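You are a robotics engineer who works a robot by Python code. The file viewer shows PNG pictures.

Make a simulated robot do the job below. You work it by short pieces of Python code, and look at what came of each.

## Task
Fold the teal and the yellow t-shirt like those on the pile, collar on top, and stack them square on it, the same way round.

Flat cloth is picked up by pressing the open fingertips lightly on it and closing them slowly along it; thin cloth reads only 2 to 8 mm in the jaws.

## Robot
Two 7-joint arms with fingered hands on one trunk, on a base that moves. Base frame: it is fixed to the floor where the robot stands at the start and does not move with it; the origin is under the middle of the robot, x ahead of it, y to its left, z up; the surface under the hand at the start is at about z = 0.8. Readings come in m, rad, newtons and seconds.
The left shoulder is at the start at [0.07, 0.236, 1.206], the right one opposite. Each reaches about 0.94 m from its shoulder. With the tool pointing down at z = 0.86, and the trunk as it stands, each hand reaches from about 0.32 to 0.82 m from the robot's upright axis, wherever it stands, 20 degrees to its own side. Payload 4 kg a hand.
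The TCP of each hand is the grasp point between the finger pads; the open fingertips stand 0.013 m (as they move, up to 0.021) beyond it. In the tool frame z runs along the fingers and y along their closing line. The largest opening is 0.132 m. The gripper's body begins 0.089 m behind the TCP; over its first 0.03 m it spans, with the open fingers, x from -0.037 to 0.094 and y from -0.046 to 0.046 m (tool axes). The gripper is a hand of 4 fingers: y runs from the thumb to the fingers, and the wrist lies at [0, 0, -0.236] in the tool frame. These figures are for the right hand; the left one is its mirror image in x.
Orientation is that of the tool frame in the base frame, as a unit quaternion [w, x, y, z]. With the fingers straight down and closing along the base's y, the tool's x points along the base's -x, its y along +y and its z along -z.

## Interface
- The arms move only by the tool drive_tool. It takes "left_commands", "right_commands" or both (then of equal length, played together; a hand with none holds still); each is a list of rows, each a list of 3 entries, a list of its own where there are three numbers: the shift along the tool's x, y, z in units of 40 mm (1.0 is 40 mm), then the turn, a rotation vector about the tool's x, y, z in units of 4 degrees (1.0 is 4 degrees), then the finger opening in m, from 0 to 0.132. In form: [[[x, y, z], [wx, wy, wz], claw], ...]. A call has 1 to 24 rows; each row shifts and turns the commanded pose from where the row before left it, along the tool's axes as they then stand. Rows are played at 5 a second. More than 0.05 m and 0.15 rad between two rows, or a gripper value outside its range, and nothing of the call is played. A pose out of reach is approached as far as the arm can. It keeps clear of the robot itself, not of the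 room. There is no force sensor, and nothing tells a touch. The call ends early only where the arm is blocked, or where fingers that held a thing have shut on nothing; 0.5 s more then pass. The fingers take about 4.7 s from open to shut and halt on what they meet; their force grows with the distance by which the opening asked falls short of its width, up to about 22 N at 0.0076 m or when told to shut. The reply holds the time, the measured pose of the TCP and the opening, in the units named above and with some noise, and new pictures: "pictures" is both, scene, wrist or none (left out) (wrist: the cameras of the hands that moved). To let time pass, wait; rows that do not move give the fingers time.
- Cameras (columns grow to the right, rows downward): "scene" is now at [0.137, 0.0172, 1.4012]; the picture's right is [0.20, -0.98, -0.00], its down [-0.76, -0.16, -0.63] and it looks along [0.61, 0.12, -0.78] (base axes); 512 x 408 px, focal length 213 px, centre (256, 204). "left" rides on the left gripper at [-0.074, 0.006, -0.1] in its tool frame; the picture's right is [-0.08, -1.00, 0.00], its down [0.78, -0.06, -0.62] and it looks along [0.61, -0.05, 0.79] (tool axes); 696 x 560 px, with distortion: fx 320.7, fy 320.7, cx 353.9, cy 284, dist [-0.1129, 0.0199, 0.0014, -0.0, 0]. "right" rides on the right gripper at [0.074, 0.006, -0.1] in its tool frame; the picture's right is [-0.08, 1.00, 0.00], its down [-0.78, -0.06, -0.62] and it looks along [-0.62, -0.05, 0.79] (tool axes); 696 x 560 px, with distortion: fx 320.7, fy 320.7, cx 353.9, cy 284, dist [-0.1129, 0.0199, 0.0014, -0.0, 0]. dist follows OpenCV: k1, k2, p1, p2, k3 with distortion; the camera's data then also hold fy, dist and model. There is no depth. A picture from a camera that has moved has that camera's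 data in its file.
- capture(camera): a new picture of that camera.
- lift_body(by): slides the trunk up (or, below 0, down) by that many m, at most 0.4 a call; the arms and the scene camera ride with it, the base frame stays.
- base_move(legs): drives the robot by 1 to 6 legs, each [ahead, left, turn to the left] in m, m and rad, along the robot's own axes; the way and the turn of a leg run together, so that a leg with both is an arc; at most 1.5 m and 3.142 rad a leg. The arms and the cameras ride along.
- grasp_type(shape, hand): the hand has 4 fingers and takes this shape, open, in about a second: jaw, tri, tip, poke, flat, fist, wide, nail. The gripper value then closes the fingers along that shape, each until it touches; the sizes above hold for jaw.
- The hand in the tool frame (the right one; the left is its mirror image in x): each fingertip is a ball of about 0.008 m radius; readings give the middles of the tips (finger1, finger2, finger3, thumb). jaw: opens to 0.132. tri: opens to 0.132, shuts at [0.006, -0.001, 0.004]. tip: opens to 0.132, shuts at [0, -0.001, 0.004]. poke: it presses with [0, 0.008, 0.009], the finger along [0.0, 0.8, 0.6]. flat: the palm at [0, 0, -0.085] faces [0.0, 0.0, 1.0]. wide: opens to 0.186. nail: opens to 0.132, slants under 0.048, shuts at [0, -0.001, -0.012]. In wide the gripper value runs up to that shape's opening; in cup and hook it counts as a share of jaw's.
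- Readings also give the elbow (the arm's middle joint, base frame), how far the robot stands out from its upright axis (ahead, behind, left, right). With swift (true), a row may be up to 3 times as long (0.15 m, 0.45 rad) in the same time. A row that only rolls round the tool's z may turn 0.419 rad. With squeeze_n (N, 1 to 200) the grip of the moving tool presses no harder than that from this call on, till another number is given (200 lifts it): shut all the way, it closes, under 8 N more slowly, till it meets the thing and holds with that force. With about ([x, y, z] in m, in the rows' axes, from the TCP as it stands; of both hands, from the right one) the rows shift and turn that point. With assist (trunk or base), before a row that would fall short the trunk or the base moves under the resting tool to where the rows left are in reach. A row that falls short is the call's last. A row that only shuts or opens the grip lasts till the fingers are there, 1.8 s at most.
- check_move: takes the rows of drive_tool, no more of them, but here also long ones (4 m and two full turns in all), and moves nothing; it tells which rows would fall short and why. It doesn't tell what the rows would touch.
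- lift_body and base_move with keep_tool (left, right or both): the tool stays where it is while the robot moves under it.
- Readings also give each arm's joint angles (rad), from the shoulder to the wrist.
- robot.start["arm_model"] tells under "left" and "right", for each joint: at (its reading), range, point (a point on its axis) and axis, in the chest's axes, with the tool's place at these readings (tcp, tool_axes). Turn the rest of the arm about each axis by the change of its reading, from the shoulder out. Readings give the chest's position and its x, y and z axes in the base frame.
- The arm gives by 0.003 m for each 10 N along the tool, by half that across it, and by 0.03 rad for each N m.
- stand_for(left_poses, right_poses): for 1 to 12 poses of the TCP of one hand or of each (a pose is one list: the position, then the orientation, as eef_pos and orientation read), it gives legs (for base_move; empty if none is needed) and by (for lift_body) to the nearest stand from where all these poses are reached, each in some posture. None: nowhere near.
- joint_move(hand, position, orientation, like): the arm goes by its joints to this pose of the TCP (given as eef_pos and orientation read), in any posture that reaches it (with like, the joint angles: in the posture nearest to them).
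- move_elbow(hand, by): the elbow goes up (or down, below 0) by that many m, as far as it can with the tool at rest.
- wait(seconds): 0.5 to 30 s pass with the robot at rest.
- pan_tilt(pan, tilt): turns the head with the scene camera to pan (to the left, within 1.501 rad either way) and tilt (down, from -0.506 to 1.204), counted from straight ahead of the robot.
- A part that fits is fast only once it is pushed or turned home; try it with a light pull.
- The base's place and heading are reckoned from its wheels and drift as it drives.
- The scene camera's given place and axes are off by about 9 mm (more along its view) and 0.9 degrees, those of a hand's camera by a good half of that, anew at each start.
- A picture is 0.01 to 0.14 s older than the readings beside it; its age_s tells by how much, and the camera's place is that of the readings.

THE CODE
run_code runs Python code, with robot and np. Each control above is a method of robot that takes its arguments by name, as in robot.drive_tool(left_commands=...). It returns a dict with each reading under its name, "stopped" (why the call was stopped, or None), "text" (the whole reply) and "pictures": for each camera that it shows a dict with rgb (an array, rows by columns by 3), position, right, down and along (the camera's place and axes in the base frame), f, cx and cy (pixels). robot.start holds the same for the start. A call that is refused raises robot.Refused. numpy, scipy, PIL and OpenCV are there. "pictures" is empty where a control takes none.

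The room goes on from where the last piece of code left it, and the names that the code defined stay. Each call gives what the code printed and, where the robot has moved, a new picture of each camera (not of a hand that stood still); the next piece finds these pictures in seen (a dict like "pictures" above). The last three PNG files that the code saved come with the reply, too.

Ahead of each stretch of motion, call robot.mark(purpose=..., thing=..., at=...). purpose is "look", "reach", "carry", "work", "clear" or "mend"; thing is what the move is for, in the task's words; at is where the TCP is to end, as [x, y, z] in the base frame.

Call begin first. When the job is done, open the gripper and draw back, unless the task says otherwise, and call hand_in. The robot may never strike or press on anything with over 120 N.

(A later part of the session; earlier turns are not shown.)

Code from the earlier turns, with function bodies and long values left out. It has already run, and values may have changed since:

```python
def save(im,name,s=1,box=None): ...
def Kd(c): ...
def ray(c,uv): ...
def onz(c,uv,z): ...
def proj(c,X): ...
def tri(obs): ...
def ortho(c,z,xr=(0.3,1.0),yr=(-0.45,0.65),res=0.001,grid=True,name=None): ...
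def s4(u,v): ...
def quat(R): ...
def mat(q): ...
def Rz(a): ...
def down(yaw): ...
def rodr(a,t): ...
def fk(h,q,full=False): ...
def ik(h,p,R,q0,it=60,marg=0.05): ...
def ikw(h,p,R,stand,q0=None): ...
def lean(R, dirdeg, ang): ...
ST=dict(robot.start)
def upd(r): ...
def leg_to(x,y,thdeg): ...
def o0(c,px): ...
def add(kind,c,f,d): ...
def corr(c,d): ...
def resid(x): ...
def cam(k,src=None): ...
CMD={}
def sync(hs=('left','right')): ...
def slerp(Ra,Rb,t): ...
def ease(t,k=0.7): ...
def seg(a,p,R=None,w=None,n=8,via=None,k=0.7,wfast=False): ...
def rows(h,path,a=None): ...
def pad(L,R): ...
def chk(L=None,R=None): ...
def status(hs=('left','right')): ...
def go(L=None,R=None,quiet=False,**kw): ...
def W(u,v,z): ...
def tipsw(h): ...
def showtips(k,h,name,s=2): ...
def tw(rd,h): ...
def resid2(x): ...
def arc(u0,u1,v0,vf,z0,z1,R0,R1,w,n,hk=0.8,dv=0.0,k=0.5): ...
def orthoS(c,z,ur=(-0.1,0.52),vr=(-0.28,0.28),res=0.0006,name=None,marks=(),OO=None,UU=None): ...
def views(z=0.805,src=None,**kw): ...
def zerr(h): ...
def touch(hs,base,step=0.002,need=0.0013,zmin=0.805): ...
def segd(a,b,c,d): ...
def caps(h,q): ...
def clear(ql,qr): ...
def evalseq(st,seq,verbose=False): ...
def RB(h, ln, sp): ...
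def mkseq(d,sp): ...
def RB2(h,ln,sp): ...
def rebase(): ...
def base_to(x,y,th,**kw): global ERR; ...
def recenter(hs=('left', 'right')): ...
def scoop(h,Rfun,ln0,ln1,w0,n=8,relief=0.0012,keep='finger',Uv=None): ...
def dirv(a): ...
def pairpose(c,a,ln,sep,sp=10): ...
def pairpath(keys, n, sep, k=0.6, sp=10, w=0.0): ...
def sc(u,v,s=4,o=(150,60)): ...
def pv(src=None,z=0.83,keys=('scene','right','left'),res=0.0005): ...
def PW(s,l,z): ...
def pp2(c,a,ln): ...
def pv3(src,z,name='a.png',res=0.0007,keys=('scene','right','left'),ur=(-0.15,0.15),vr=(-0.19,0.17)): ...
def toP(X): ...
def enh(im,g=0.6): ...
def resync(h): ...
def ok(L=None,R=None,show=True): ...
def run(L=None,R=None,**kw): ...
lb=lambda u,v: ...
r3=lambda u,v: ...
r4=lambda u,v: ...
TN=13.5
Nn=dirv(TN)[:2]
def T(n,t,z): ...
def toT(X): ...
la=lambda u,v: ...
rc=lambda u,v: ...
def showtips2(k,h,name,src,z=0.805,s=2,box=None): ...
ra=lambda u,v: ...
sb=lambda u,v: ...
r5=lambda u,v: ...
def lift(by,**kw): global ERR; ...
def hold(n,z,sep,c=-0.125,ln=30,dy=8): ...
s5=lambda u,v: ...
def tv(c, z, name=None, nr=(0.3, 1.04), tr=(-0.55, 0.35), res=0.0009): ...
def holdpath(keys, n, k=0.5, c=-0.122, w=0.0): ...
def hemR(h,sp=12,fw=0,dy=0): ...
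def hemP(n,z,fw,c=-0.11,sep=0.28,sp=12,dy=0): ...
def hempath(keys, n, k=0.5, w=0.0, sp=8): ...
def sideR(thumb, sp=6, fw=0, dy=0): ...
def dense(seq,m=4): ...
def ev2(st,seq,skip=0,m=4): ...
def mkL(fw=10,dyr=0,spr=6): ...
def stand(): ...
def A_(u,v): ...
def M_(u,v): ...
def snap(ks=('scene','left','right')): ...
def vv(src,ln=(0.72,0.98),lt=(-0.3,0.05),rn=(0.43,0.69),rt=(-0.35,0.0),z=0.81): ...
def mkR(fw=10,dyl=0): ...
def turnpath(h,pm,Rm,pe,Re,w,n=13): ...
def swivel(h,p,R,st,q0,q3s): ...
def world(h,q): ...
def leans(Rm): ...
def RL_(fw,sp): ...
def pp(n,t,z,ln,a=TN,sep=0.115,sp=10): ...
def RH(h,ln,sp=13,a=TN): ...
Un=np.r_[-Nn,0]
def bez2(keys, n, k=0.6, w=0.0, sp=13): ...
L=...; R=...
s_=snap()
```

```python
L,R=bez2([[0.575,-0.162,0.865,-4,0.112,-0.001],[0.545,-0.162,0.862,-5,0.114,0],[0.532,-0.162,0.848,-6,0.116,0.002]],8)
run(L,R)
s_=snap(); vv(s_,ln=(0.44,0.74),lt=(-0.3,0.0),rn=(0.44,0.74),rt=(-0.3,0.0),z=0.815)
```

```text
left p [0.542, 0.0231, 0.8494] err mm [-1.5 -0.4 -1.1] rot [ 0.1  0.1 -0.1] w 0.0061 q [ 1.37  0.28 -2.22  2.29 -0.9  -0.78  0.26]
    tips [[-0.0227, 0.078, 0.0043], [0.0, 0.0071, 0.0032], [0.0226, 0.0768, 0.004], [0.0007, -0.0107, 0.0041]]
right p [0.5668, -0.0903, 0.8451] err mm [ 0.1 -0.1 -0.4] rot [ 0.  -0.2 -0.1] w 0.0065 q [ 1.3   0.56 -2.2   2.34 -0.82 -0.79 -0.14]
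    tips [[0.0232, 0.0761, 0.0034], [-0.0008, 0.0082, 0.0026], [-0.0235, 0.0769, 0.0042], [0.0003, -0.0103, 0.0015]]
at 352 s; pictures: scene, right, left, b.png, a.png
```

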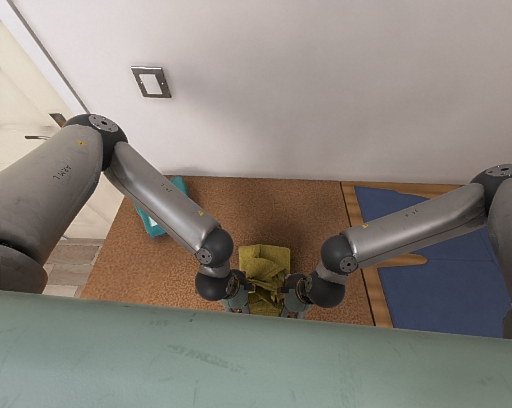

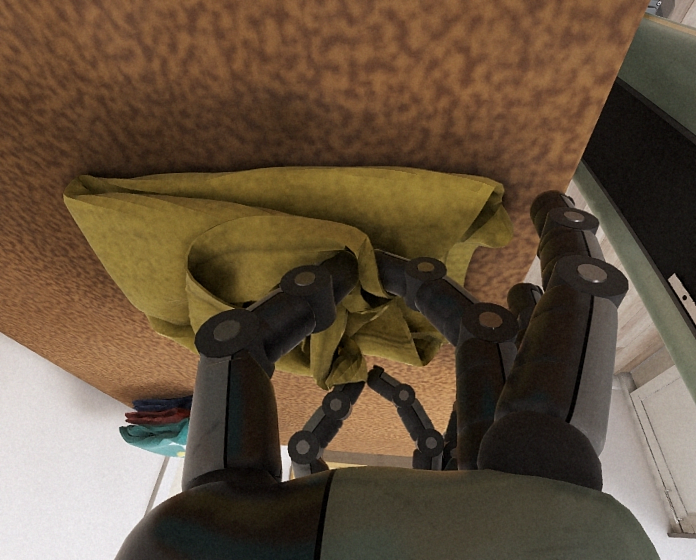

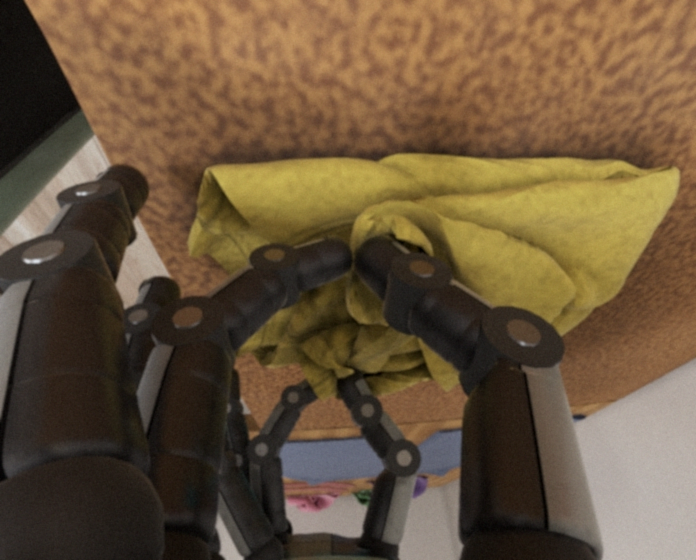

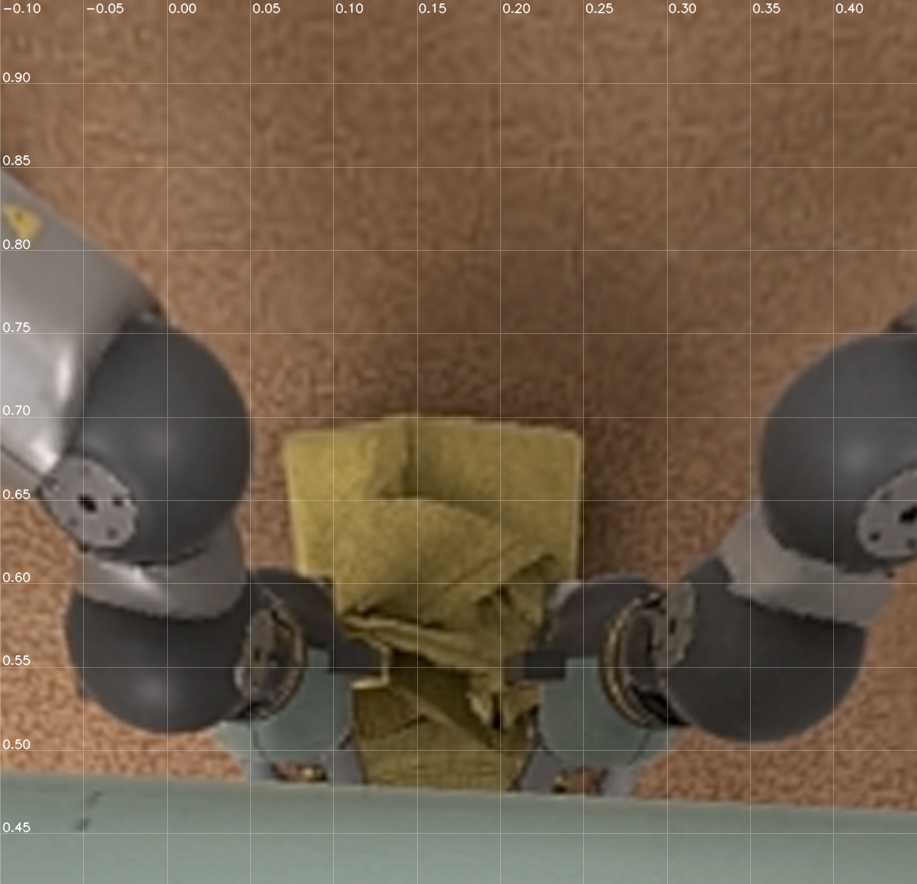

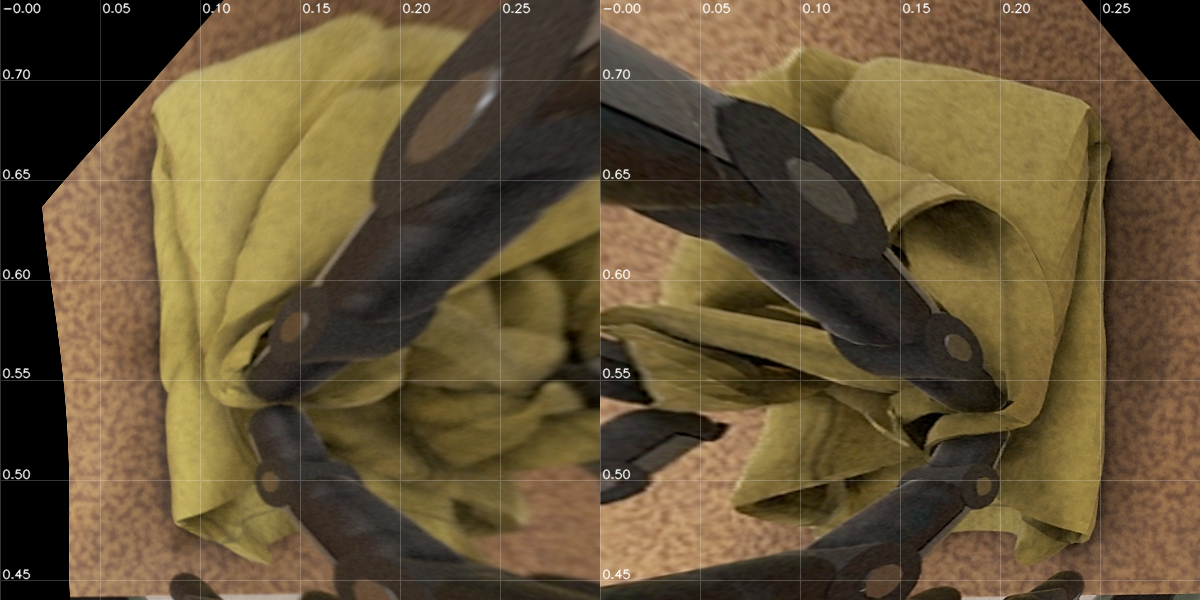

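```python
robot.mark(purpose="clear",thing="yellow t-shirt hem",at=T(0.49,-0.104,0.86).tolist())
L,R=bez2([[0.532,-0.162,0.848,-6,0.116,0.002],[0.531,-0.162,0.848,-3,0.116,0.002]],5,w=0.028)
L2,R2=bez2([[0.531,-0.162,0.848,-3,0.116,0.002],[0.50,-0.162,0.847,-2,0.116,0.002],[0.478,-0.162,0.850,0,0.116,0.001]],8,w=0.028)
run(L+L2,R+R2)
s_=snap(); vv(s_,ln=(0.44,0.74),lt=(-0.3,0.0),rn=(0.44,0.74),rt=(-0.3,0.0),z=0.815)
```

```text
left p [0.4892, 0.0104, 0.8516] err mm [-0.8 -0.3 -0.9] rot [-0.1 -0.3  0. ] w 0.0277 q [ 1.32  0.24 -2.23  2.34 -0.92 -0.77  0.35]
    tips [[-0.0224, 0.102, -0.012], [-0.0001, 0.0224, 0.0047], [0.0233, 0.1011, -0.0102], [-0.0006, -0.0227, 0.0037]]
right p [0.5149, -0.1021, 0.8465] err mm [-0.3  0.5 -1. ] rot [ 0.1 -0.2 -0.2] w 0.0289 q [ 1.22  0.57 -2.16  2.39 -0.9  -0.78 -0.07]
    tips [[0.0225, 0.1022, -0.0121], [-0.0005, 0.0217, 0.0053], [-0.0224, 0.102, -0.0121], [-0.0001, -0.0239, 0.0031]]
at 356 s; pictures: scene, right, left, b.png, a.png
```

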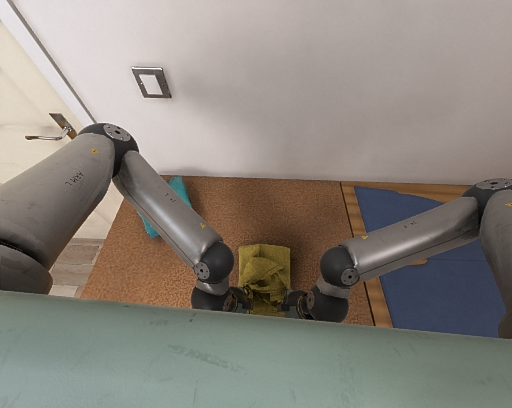

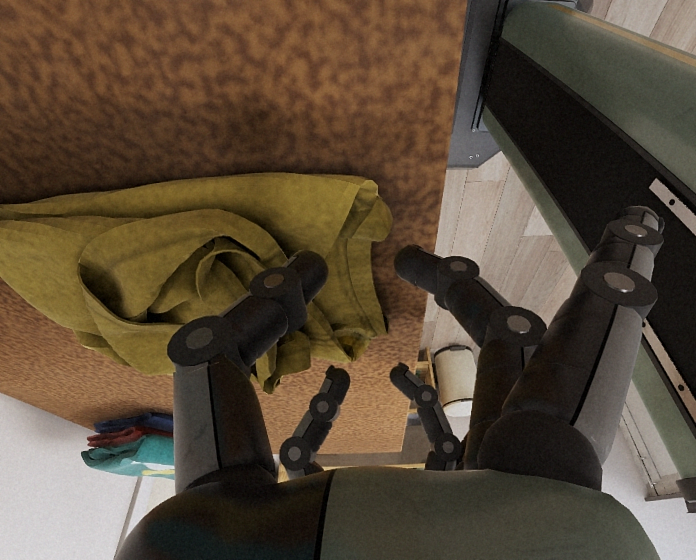

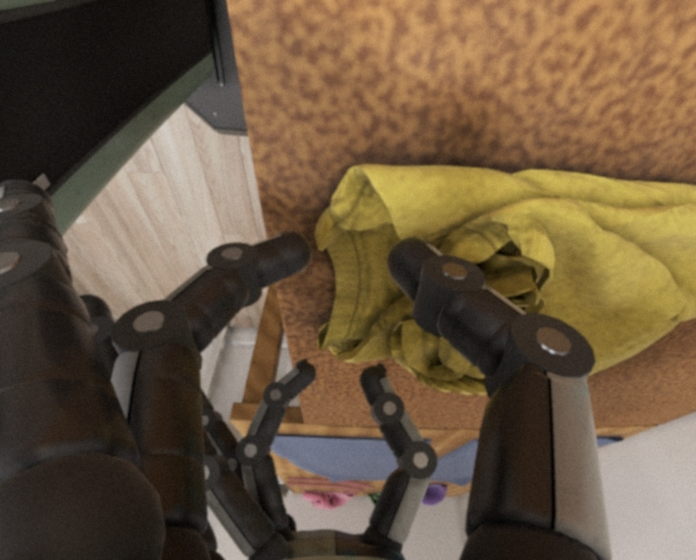

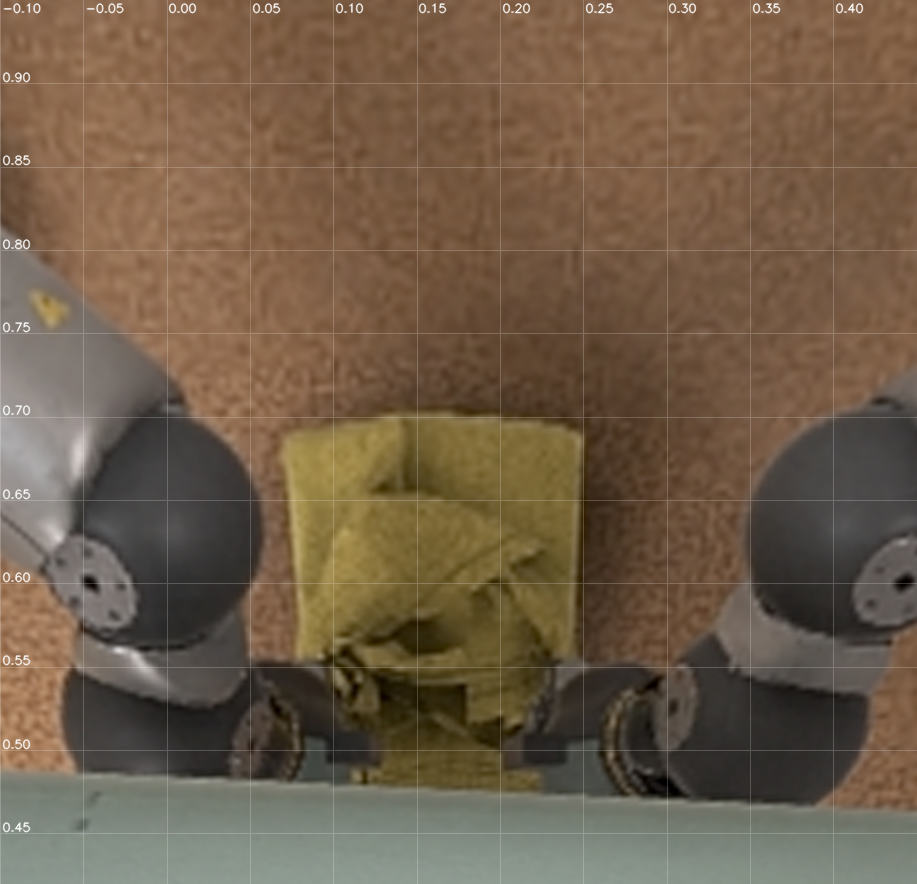

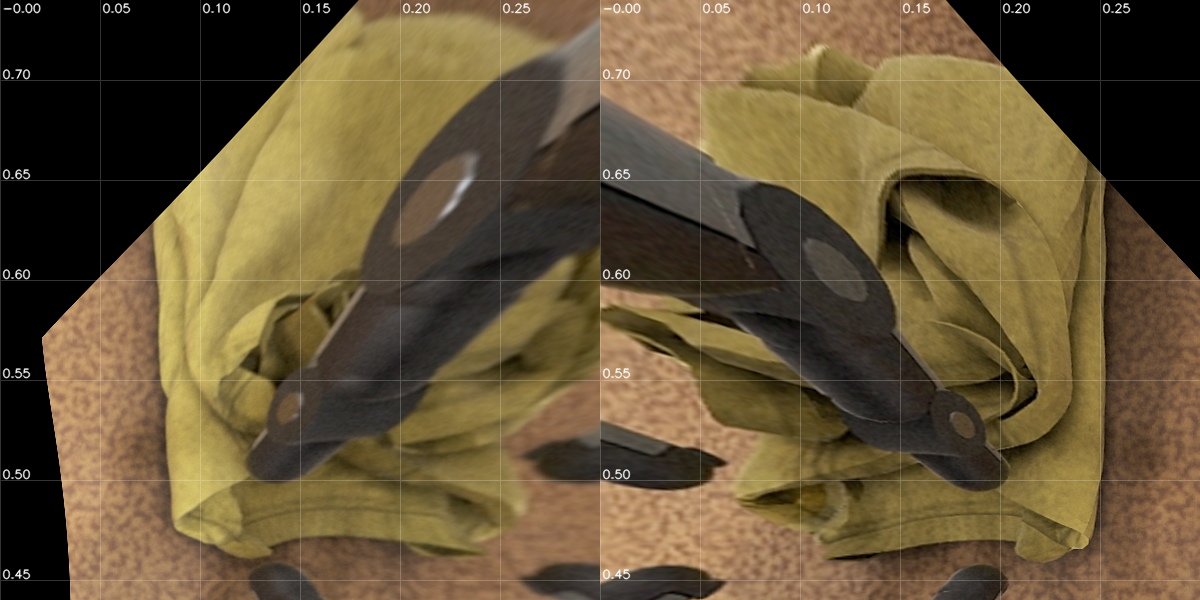

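```python
robot.mark(purpose="mend",thing="yellow t-shirt hem",at=T(0.56,-0.095,0.925).tolist())
L,R=bez2([[0.478,-0.162,0.850,0,0.116,0.001],[0.475,-0.162,0.915,0,0.12,0],[0.56,-0.162,0.93,0,0.13,0],[0.635,-0.162,0.93,0,0.14,0]],12,w=0.028)
run(L,R,quiet=True)
p=T(0.205,-0.135,0)
base_to(p[0],p[1],TN-2); status()
print(toT(CMD['left'][0]),toT(CMD['right'][0]))
s_=snap(); v4=s_; vv(s_,ln=(0.44,0.74),lt=(-0.3,0.0),rn=(0.44,0.74),rt=(-0.3,0.0),z=0.83)
```

```text
[0.228, -0.0833, 0.2] [0.2332, -0.0831, 1.3454]
left p [0.5646, 0.0364, 0.932] err mm [-0.9  0.  -0.6] rot [0. 0. 0.] w 0.0277 q [ 1.62  0.5  -2.04  2.24 -0.95 -0.26  0.09]
    tips [[-0.0224, 0.102, -0.012], [-0.0001, 0.0224, 0.0047], [0.0233, 0.1011, -0.0102], [-0.0006, -0.0227, 0.0037]]
right p [0.6008, -0.0993, 0.9279] err mm [ 0.6  0.1 -0.2] rot [0. 0. 0.] w 0.0289 q [ 1.55  0.67 -1.97  2.24 -1.02 -0.25 -0.14]
    tips [[0.0225, 0.1022, -0.0121], [-0.0005, 0.0217, 0.0053], [-0.0224, 0.102, -0.0121], [-0.0001, -0.0239, 0.0031]]
[ 0.558 -0.097  0.933] [ 0.56  -0.237  0.928]
at 360 s; pictures: scene, right, left, b.png, a.png
```

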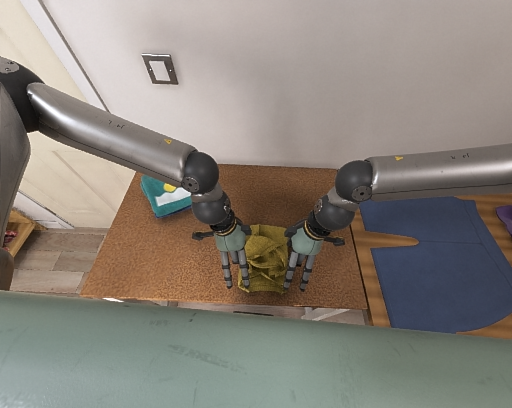

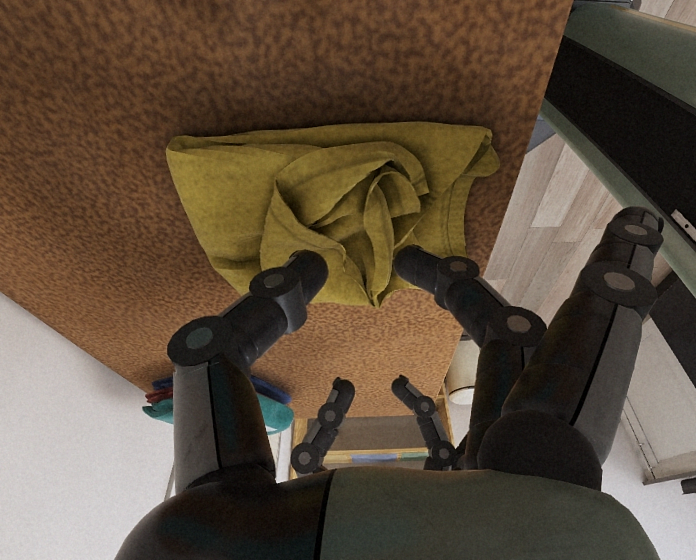

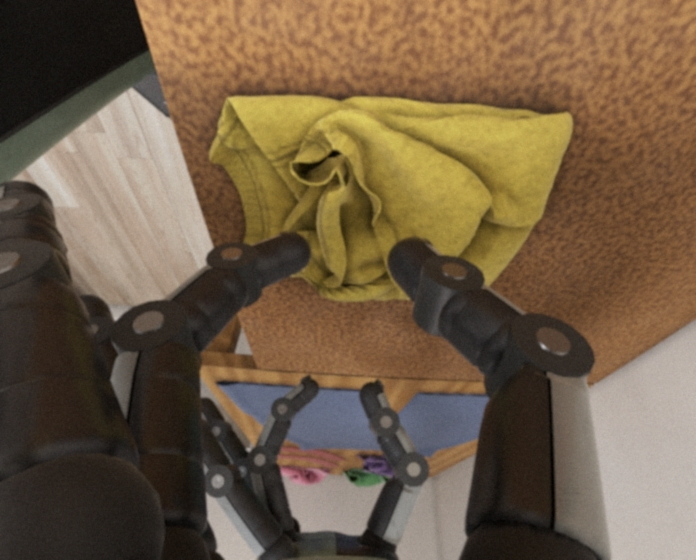

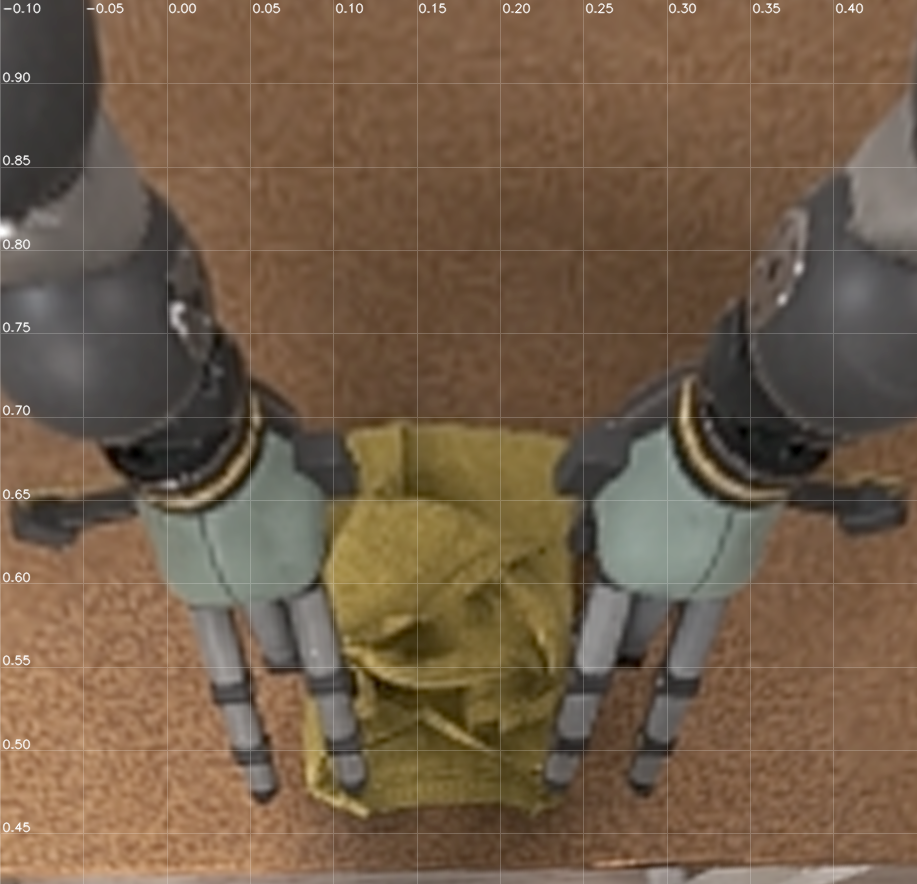

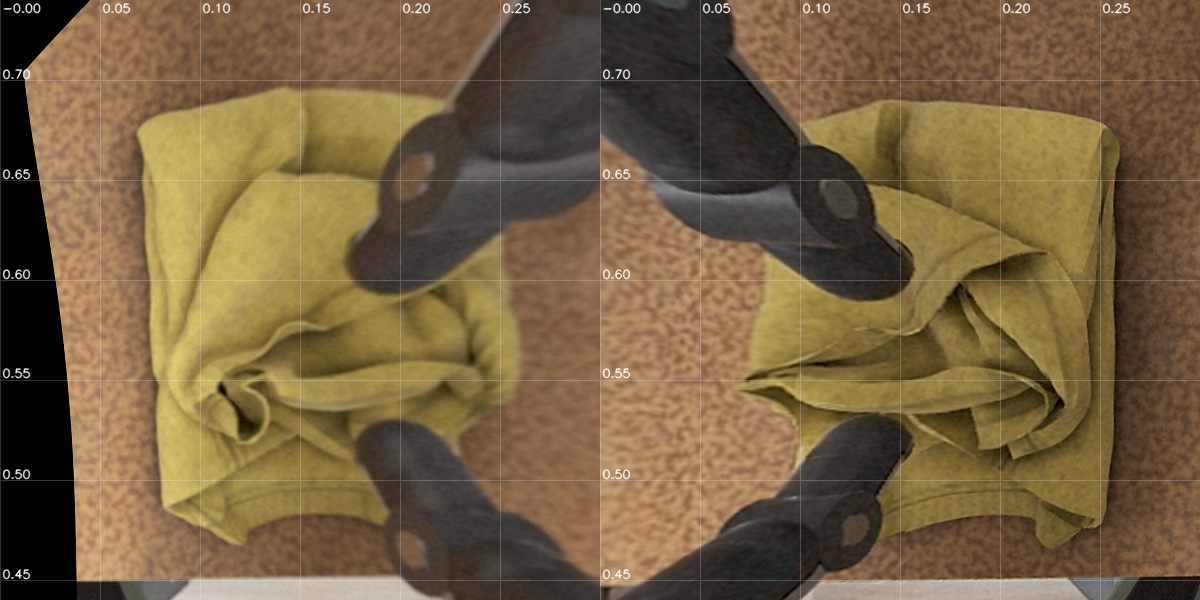

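```python
save(enh(v4['right']['rgb'],0.6),'a.png',5,box=(230,115,470,320)); save(enh(v4['left']['rgb'],1.0),'m.png',5,box=(270,90,510,310))
save(enh(v4['scene']['rgb'],0.75),'s.png',12,box=(228,218,302,300))
```

```text
at 360 s; pictures: a.png, m.png, s.png
```

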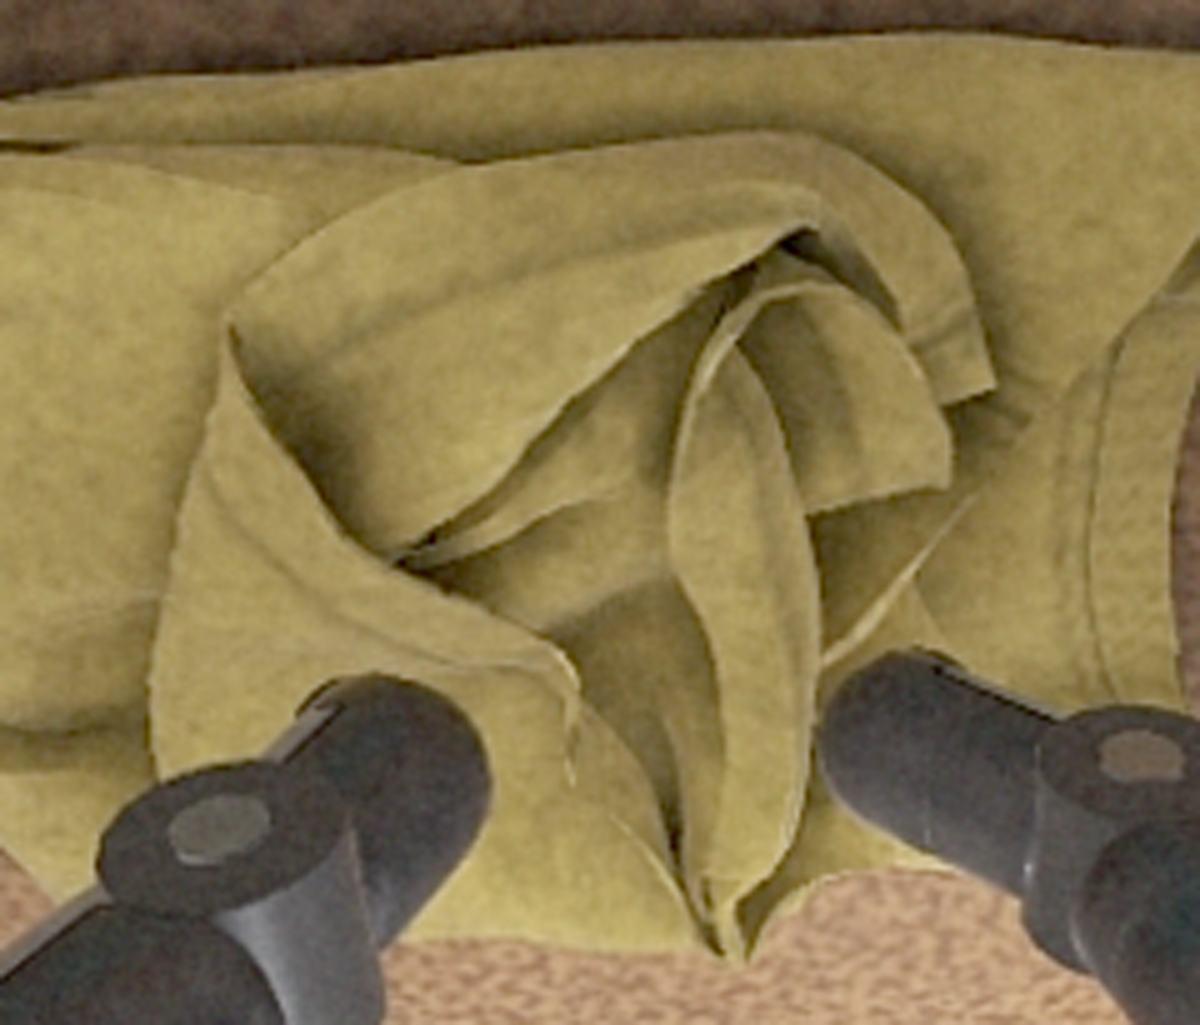

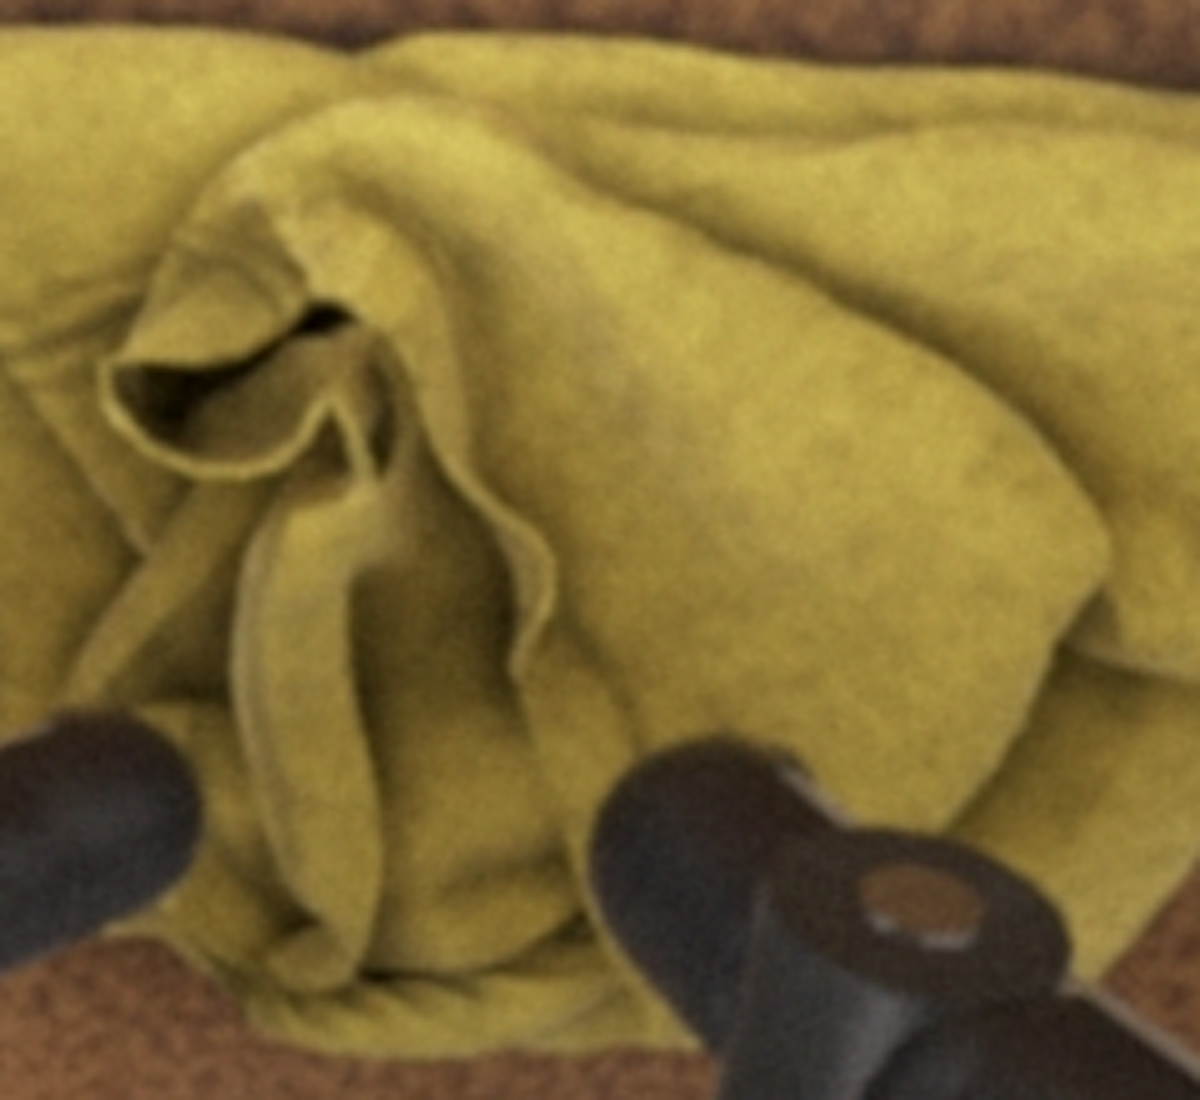

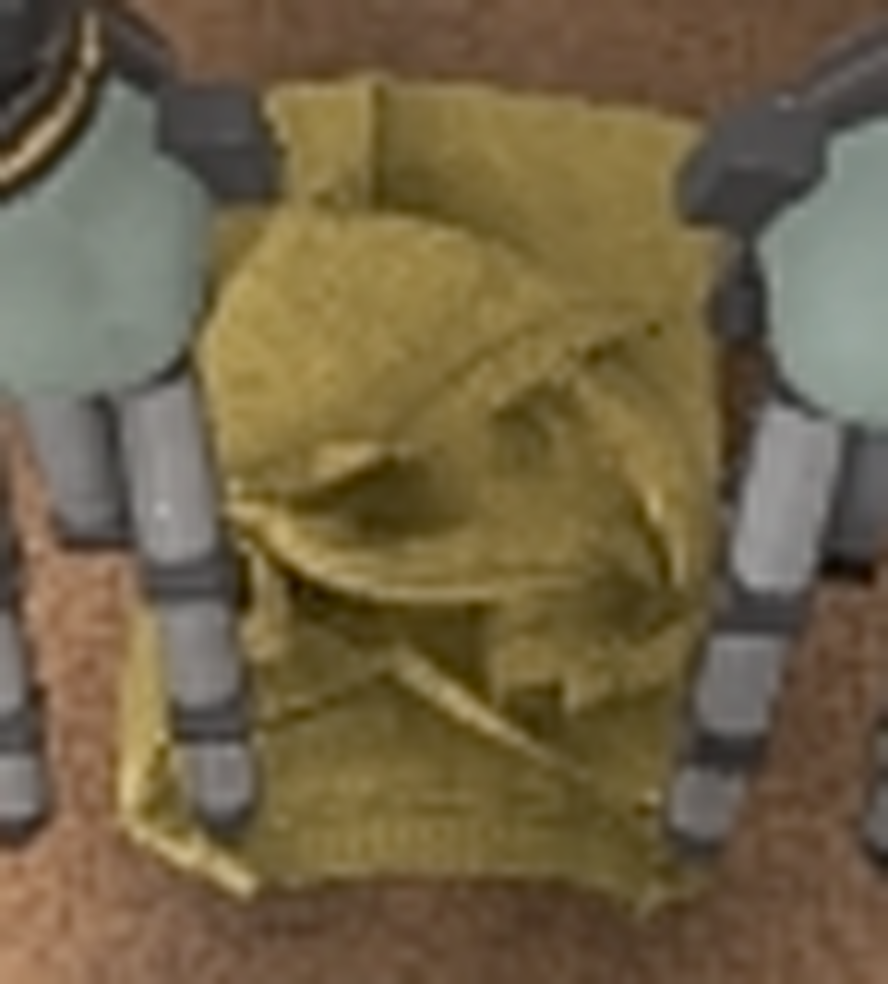

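```python
cl,cr,cs=cam('left',v4),cam('right',v4),cam('scene',v4)
Rr=lambda u,v:(230+u/5-0.4,115+v/5-0.4); Ll=lambda u,v:(270+u/5-0.4,90+v/5-0.4); Ss=lambda u,v:(228+u/12-0.46,218+v/12-0.46)
for nm,obs in [('mid kink',[(cr,Rr(575,685)),(cl,Ll(515,670))]),('bump',[(cr,Rr(572,785)),(cl,Ll(552,570))]),('apex',[(cr,Rr(230,322)),(cs,Ss(662,325))]),
               ('left tip',[(cr,Rr(735,958)),(cl,Ll(335,395))]),('pleat corner',[(cl,Ll(1110,545)),(cs,Ss(285,210))]),('inner hem',[(cr,Rr(672,560)),(cl,Ll(378,800))])]:
    X,e_=tri(obs); print(nm,toT(X).round(4),e_)
# rim along the right view, at several heights
for z in (0.84,0.85,0.86):
    print(z,[toT(onz(cr,Rr(*p),z))[:2].round(3).tolist() for p in [(230,322),(300,465),(390,565),(480,610),(560,650),(575,700)]],[toT(onz(cl,Ll(*p),z))[:2].round(3).tolist() for p in [(515,670),(550,770),(590,880),(680,1030)]])
```

```text
mid kink [ 0.574 -0.158  0.836] [array([-1.5,  0.2]), array([-1.7, -0.2])]
bump [ 0.576 -0.138  0.84 ] [array([-1.4,  0.2]), array([-1.9, -0.3])]
apex [ 0.615 -0.227  0.837] [array([-4.8,  2. ]), array([0.1, 1. ])]
left tip [ 0.548 -0.106  0.854] [array([ 0.1, -0. ]), array([0.2, 0. ])]
pleat corner [ 0.641 -0.117  0.852] [array([-0.3, -0.1]), array([-0. , -0.1])]
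inner hem [ 0.557 -0.184  0.838] [array([-0.9,  0.1]), array([-0.9, -0.1])]
0.84 [[0.61, -0.23], [0.606, -0.207], [0.597, -0.188], [0.585, -0.179], [0.574, -0.169], [0.573, -0.158]] [[0.575, -0.155], [0.582, -0.173], [0.592, -0.196], [0.614, -0.232]]
0.85 [[0.607, -0.236], [0.603, -0.214], [0.595, -0.197], [0.584, -0.188], [0.573, -0.179], [0.572, -0.169]] [[0.573, -0.146], [0.58, -0.163], [0.59, -0.185], [0.611, -0.219]]
0.86 [[0.604, -0.242], [0.601, -0.222], [0.592, -0.205], [0.582, -0.197], [0.572, -0.189], [0.571, -0.179]] [[0.572, -0.138], [0.579, -0.154], [0.587, -0.174], [0.607, -0.207]]
at 360 s; pictures: none, as the robot has not moved
```

```python
robot.mark(purpose="mend",thing="yellow t-shirt hem",at=T(0.594,-0.188,0.85).tolist())
RP=lambda ln,sp=6,dy=12: lean(lean(down(TN+90+dy),TN+90+dy,sp),TN+180+dy,ln)
L=seg('left',T(0.655,-0.055,0.925),RH('left',8,14),w=0.04,n=10)
R=seg('right',T(0.592,-0.190,0.866),RP(-10),w=0.028,n=10,via=[T(0.585,-0.20,0.92)])
print(evalseq(stand(),[(l[:2],r[:2]) for l,r in list(zip(L,R))[::3]]))
run(L,R); print([toT(x).round(4).tolist() for x in tw(ST,'right')])
s_=snap(); v5=s_
save(enh(s_['right']['rgb'],0.6),'a.png',4,box=(210,120,510,400))
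```

```text
[(0, 0, 93), (0, 0, 87), (0, 0, 96), (0, 0, 107)]
left p [0.6502, 0.1, 0.9241] err mm [ 0.5  0.6 -0.9] rot [ 0.  -0.1  0.1] w 0.0384 q [ 1.64  0.58 -2.06  1.88 -0.93  0.12 -0.25]
    tips [[-0.0224, 0.102, -0.012], [0.0002, 0.028, 0.0057], [0.0233, 0.1011, -0.0102], [-0.0003, -0.0295, 0.0046]]
right p [0.6207, -0.0468, 0.8655] err mm [ 0.7 -0.2 -0.5] rot [ 0.1  0.4 -0.2] w 0.0289 q [ 1.44  0.4  -2.03  2.05 -1.   -0.48 -0.27]
    tips [[0.0225, 0.1022, -0.0121], [-0.0005, 0.0217, 0.0053], [-0.0224, 0.102, -0.0121], [-0.0001, -0.0239, 0.0031]]
[[0.4972, -0.2344, 0.8578], [0.5723, -0.1935, 0.8567], [0.4875, -0.1909, 0.8627], [0.6161, -0.1851, 0.8665]]
at 364 s; pictures: scene, right, left, a.png
```

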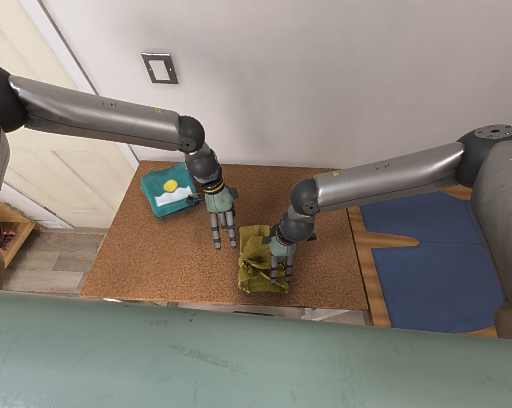

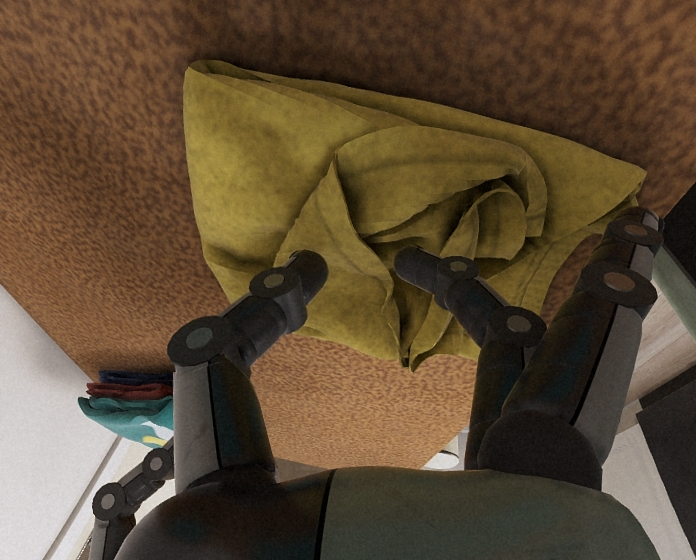

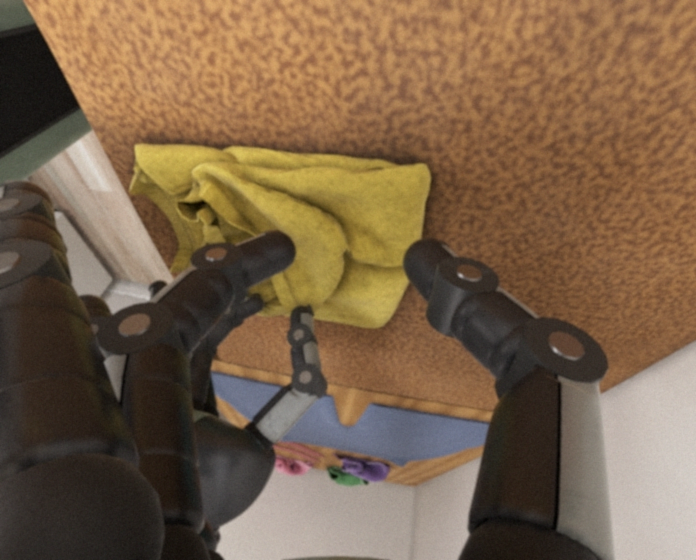

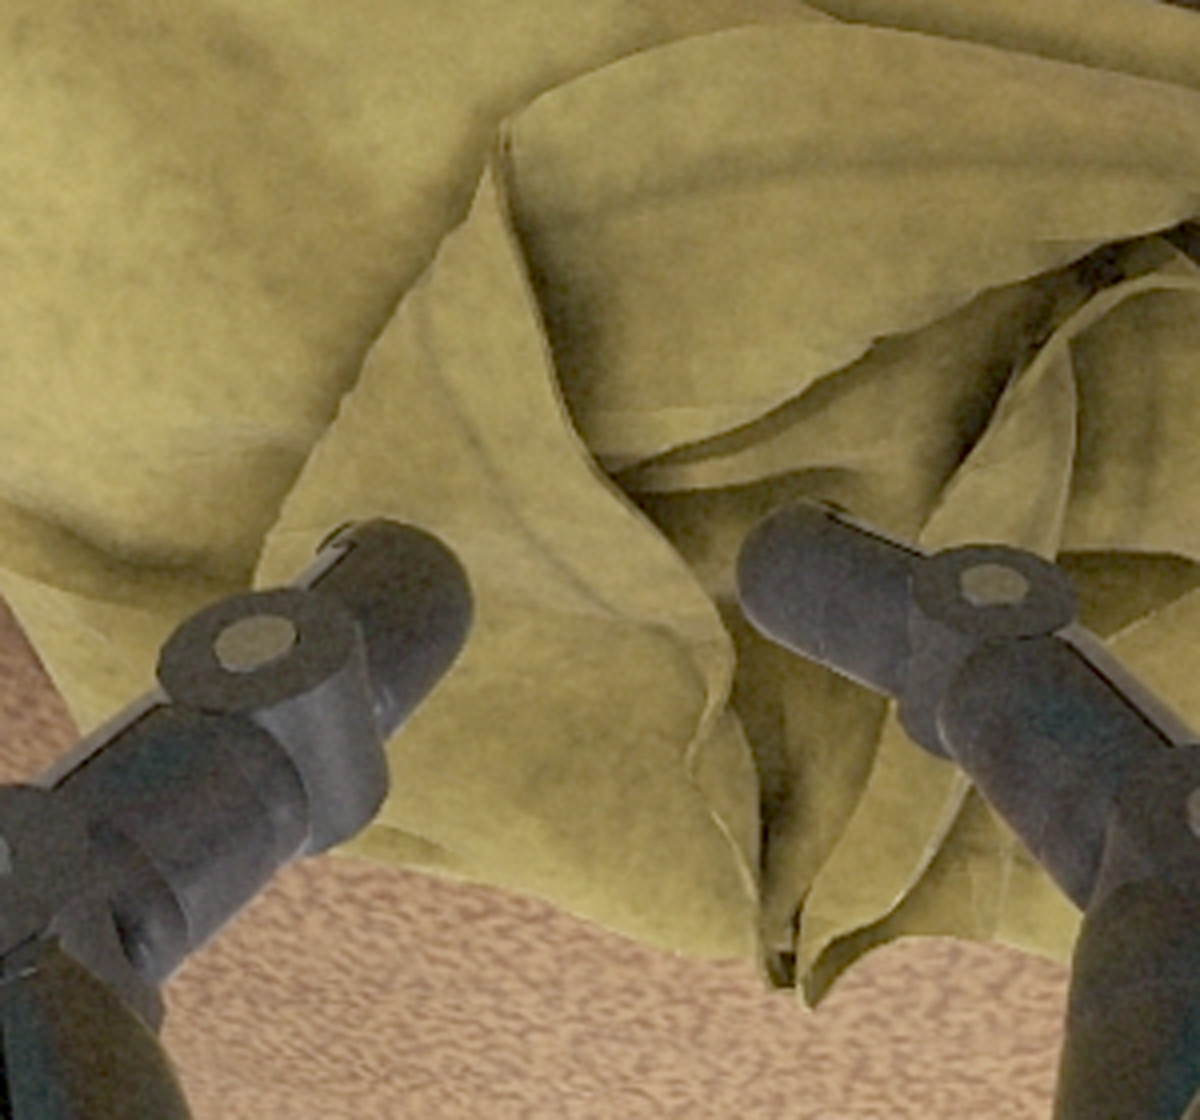

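```python
cr5=cam('right',v5); R5=lambda u,v:(210+u/4-0.4,120+v/4-0.4)
for nm,p4,p5 in [('apex',(230,322),(505,130)),('kink',(577,695),(730,675)),('notch',(570,400),(875,343)),('band',(735,345),(1068,345)),('floor ridge',(620,490),(850,470)),('hemline kink',(480,665),(625,618))]:
    X,e_=tri([(cr,Rr(*p4)),(cr5,R5(*p5))]); print(nm,toT(X).round(4),e_)
# rim by epipolar matching
rim4=np.array([(230,322),(262,410),(300,465),(345,530),(390,565),(435,585),(480,610),(525,630),(560,650),(577,695)],float)
rim5=np.array([(505,130),(520,250),(545,340),(565,420),(610,480),(660,535),(700,585),(725,630),(730,675)],float)
d5=np.vstack([np.linspace(a,b,20) for a,b in zip(rim5[:-1],rim5[1:])])
for p4 in rim4:
    best=min(((np.abs(np.array(tri([(cr,Rr(*p4)),(cr5,R5(*p5))])[1])).sum(),i) for i,p5 in enumerate(d5)))
    print(p4,toT(tri([(cr,Rr(*p4)),(cr5,R5(*d5[best[1]]))])[0]).round(3),round(best[0],1))
```

```text
apex [ 0.611 -0.228  0.838] [array([0.3, 0.2]), array([-0.4, -0.4])]
kink [ 0.572 -0.158  0.838] [array([-0. , -0.2]), array([-0.1,  0.3])]
notch [ 0.569 -0.214  0.84 ] [array([0.3, 0.5]), array([-0.2, -0.8])]
band [ 0.546 -0.215  0.831] [array([0.5, 1.1]), array([-0.2, -1.8])]
floor ridge [ 0.564 -0.186  0.824] [array([0.2, 0.4]), array([-0.1, -0.7])]
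hemline kink [ 0.588 -0.158  0.831] [array([0. , 0.2]), array([ 0. , -0.3])]
[230. 322.] [ 0.611 -0.228  0.838] 1.3
[262. 410.] [ 0.607 -0.223  0.849] 0.3
[300. 465.] [ 0.603 -0.214  0.85 ] 0.4
[345. 530.] [ 0.599 -0.204  0.851] 0.0
[390. 565.] [ 0.594 -0.2    0.853] 0.3
[435. 585.] [ 0.589 -0.191  0.848] 0.0
[480. 610.] [ 0.584 -0.185  0.847] 0.2
[525. 630.] [ 0.579 -0.173  0.839] 0.2
[560. 650.] [ 0.575 -0.161  0.832] 0.0
[577. 695.] [ 0.572 -0.158  0.838] 0.6
at 364 s; pictures: none, as the robot has not moved
```

```python
R=seg('right',T(0.595,-0.192,0.847),RP(-10),n=5)
R+=seg(R[-1],T(0.603,-0.191,0.8445),RP(-10),w=0.0,n=7); R+=[R[-1]]*3
run(None,R)
s_=snap(('right',)); save(enh(s_['right']['rgb'],0.6),'a.png',4,box=(210,120,510,400))
```

```text
right p [0.6315, -0.0454, 0.8438] err mm [ 0.6 -0.4 -0.7] rot [ 0.1  0.4 -0.2] w 0.0091 q [ 1.41  0.4  -2.06  1.98 -0.94 -0.48 -0.35]
    tips [[0.023, 0.0773, 0.0026], [0.0002, 0.0045, 0.0004], [-0.0233, 0.0777, 0.003], [-0.0003, -0.0107, 0.0024]]
at 368 s; pictures: scene, right, a.png
```

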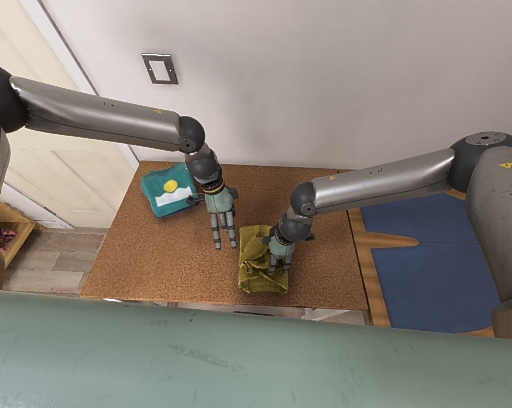

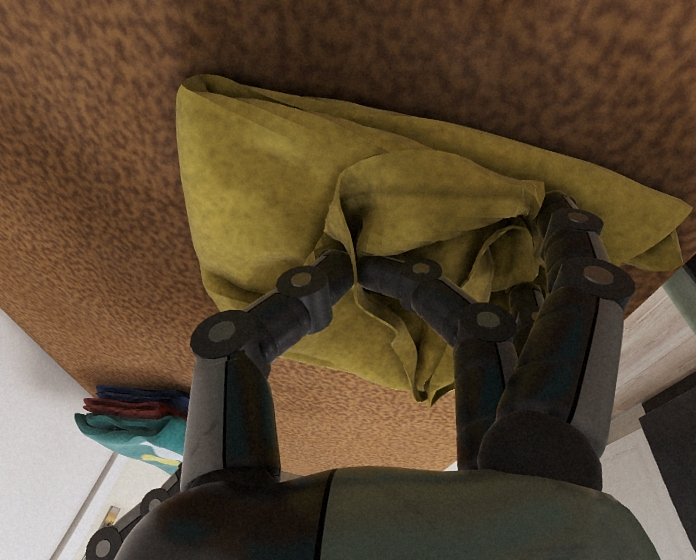

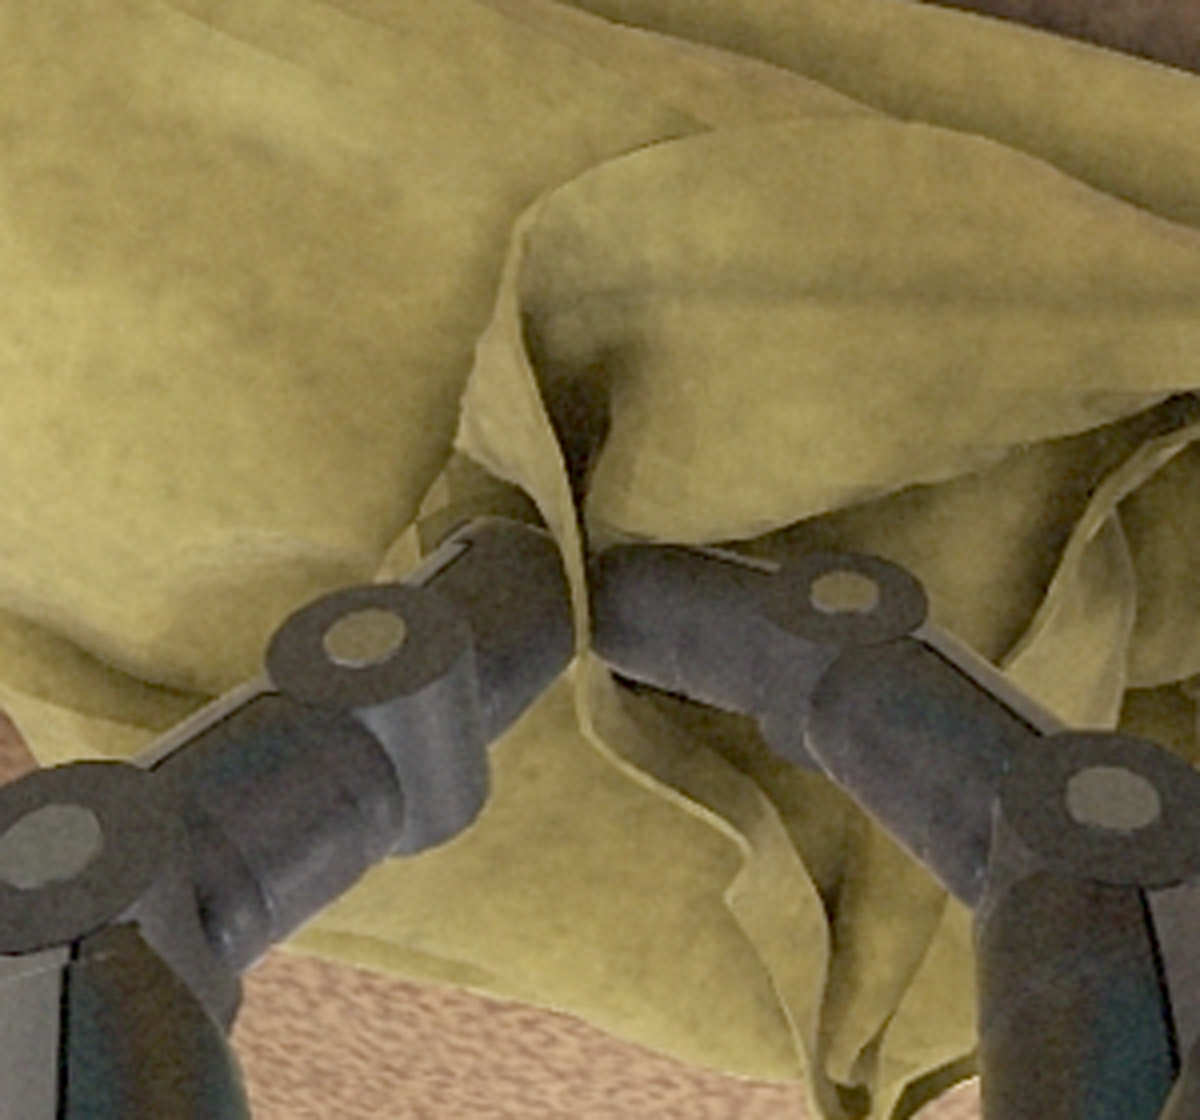

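```python
R=seg('right',T(0.515,-0.182,0.862),RP(-12,6,3),n=12,via=[T(0.585,-0.189,0.885),T(0.54,-0.184,0.878)])
run(None,R)
s_=snap(); vv(s_,ln=(0.44,0.74),lt=(-0.3,0.0),rn=(0.44,0.74),rt=(-0.3,0.0),z=0.83)
```

```text
right p [0.5444, -0.0569, 0.861] err mm [ 1.1 -0.2 -1. ] rot [-0.1  0.3  0.3] w 0.0091 q [ 1.37  0.27 -2.09  2.22 -1.14 -0.71  0.19]
    tips [[0.023, 0.0773, 0.0026], [0.0002, 0.0045, 0.0004], [-0.0231, 0.0785, 0.0041], [-0.0003, -0.0107, 0.0024]]
at 371 s; pictures: scene, right, b.png, a.png
```

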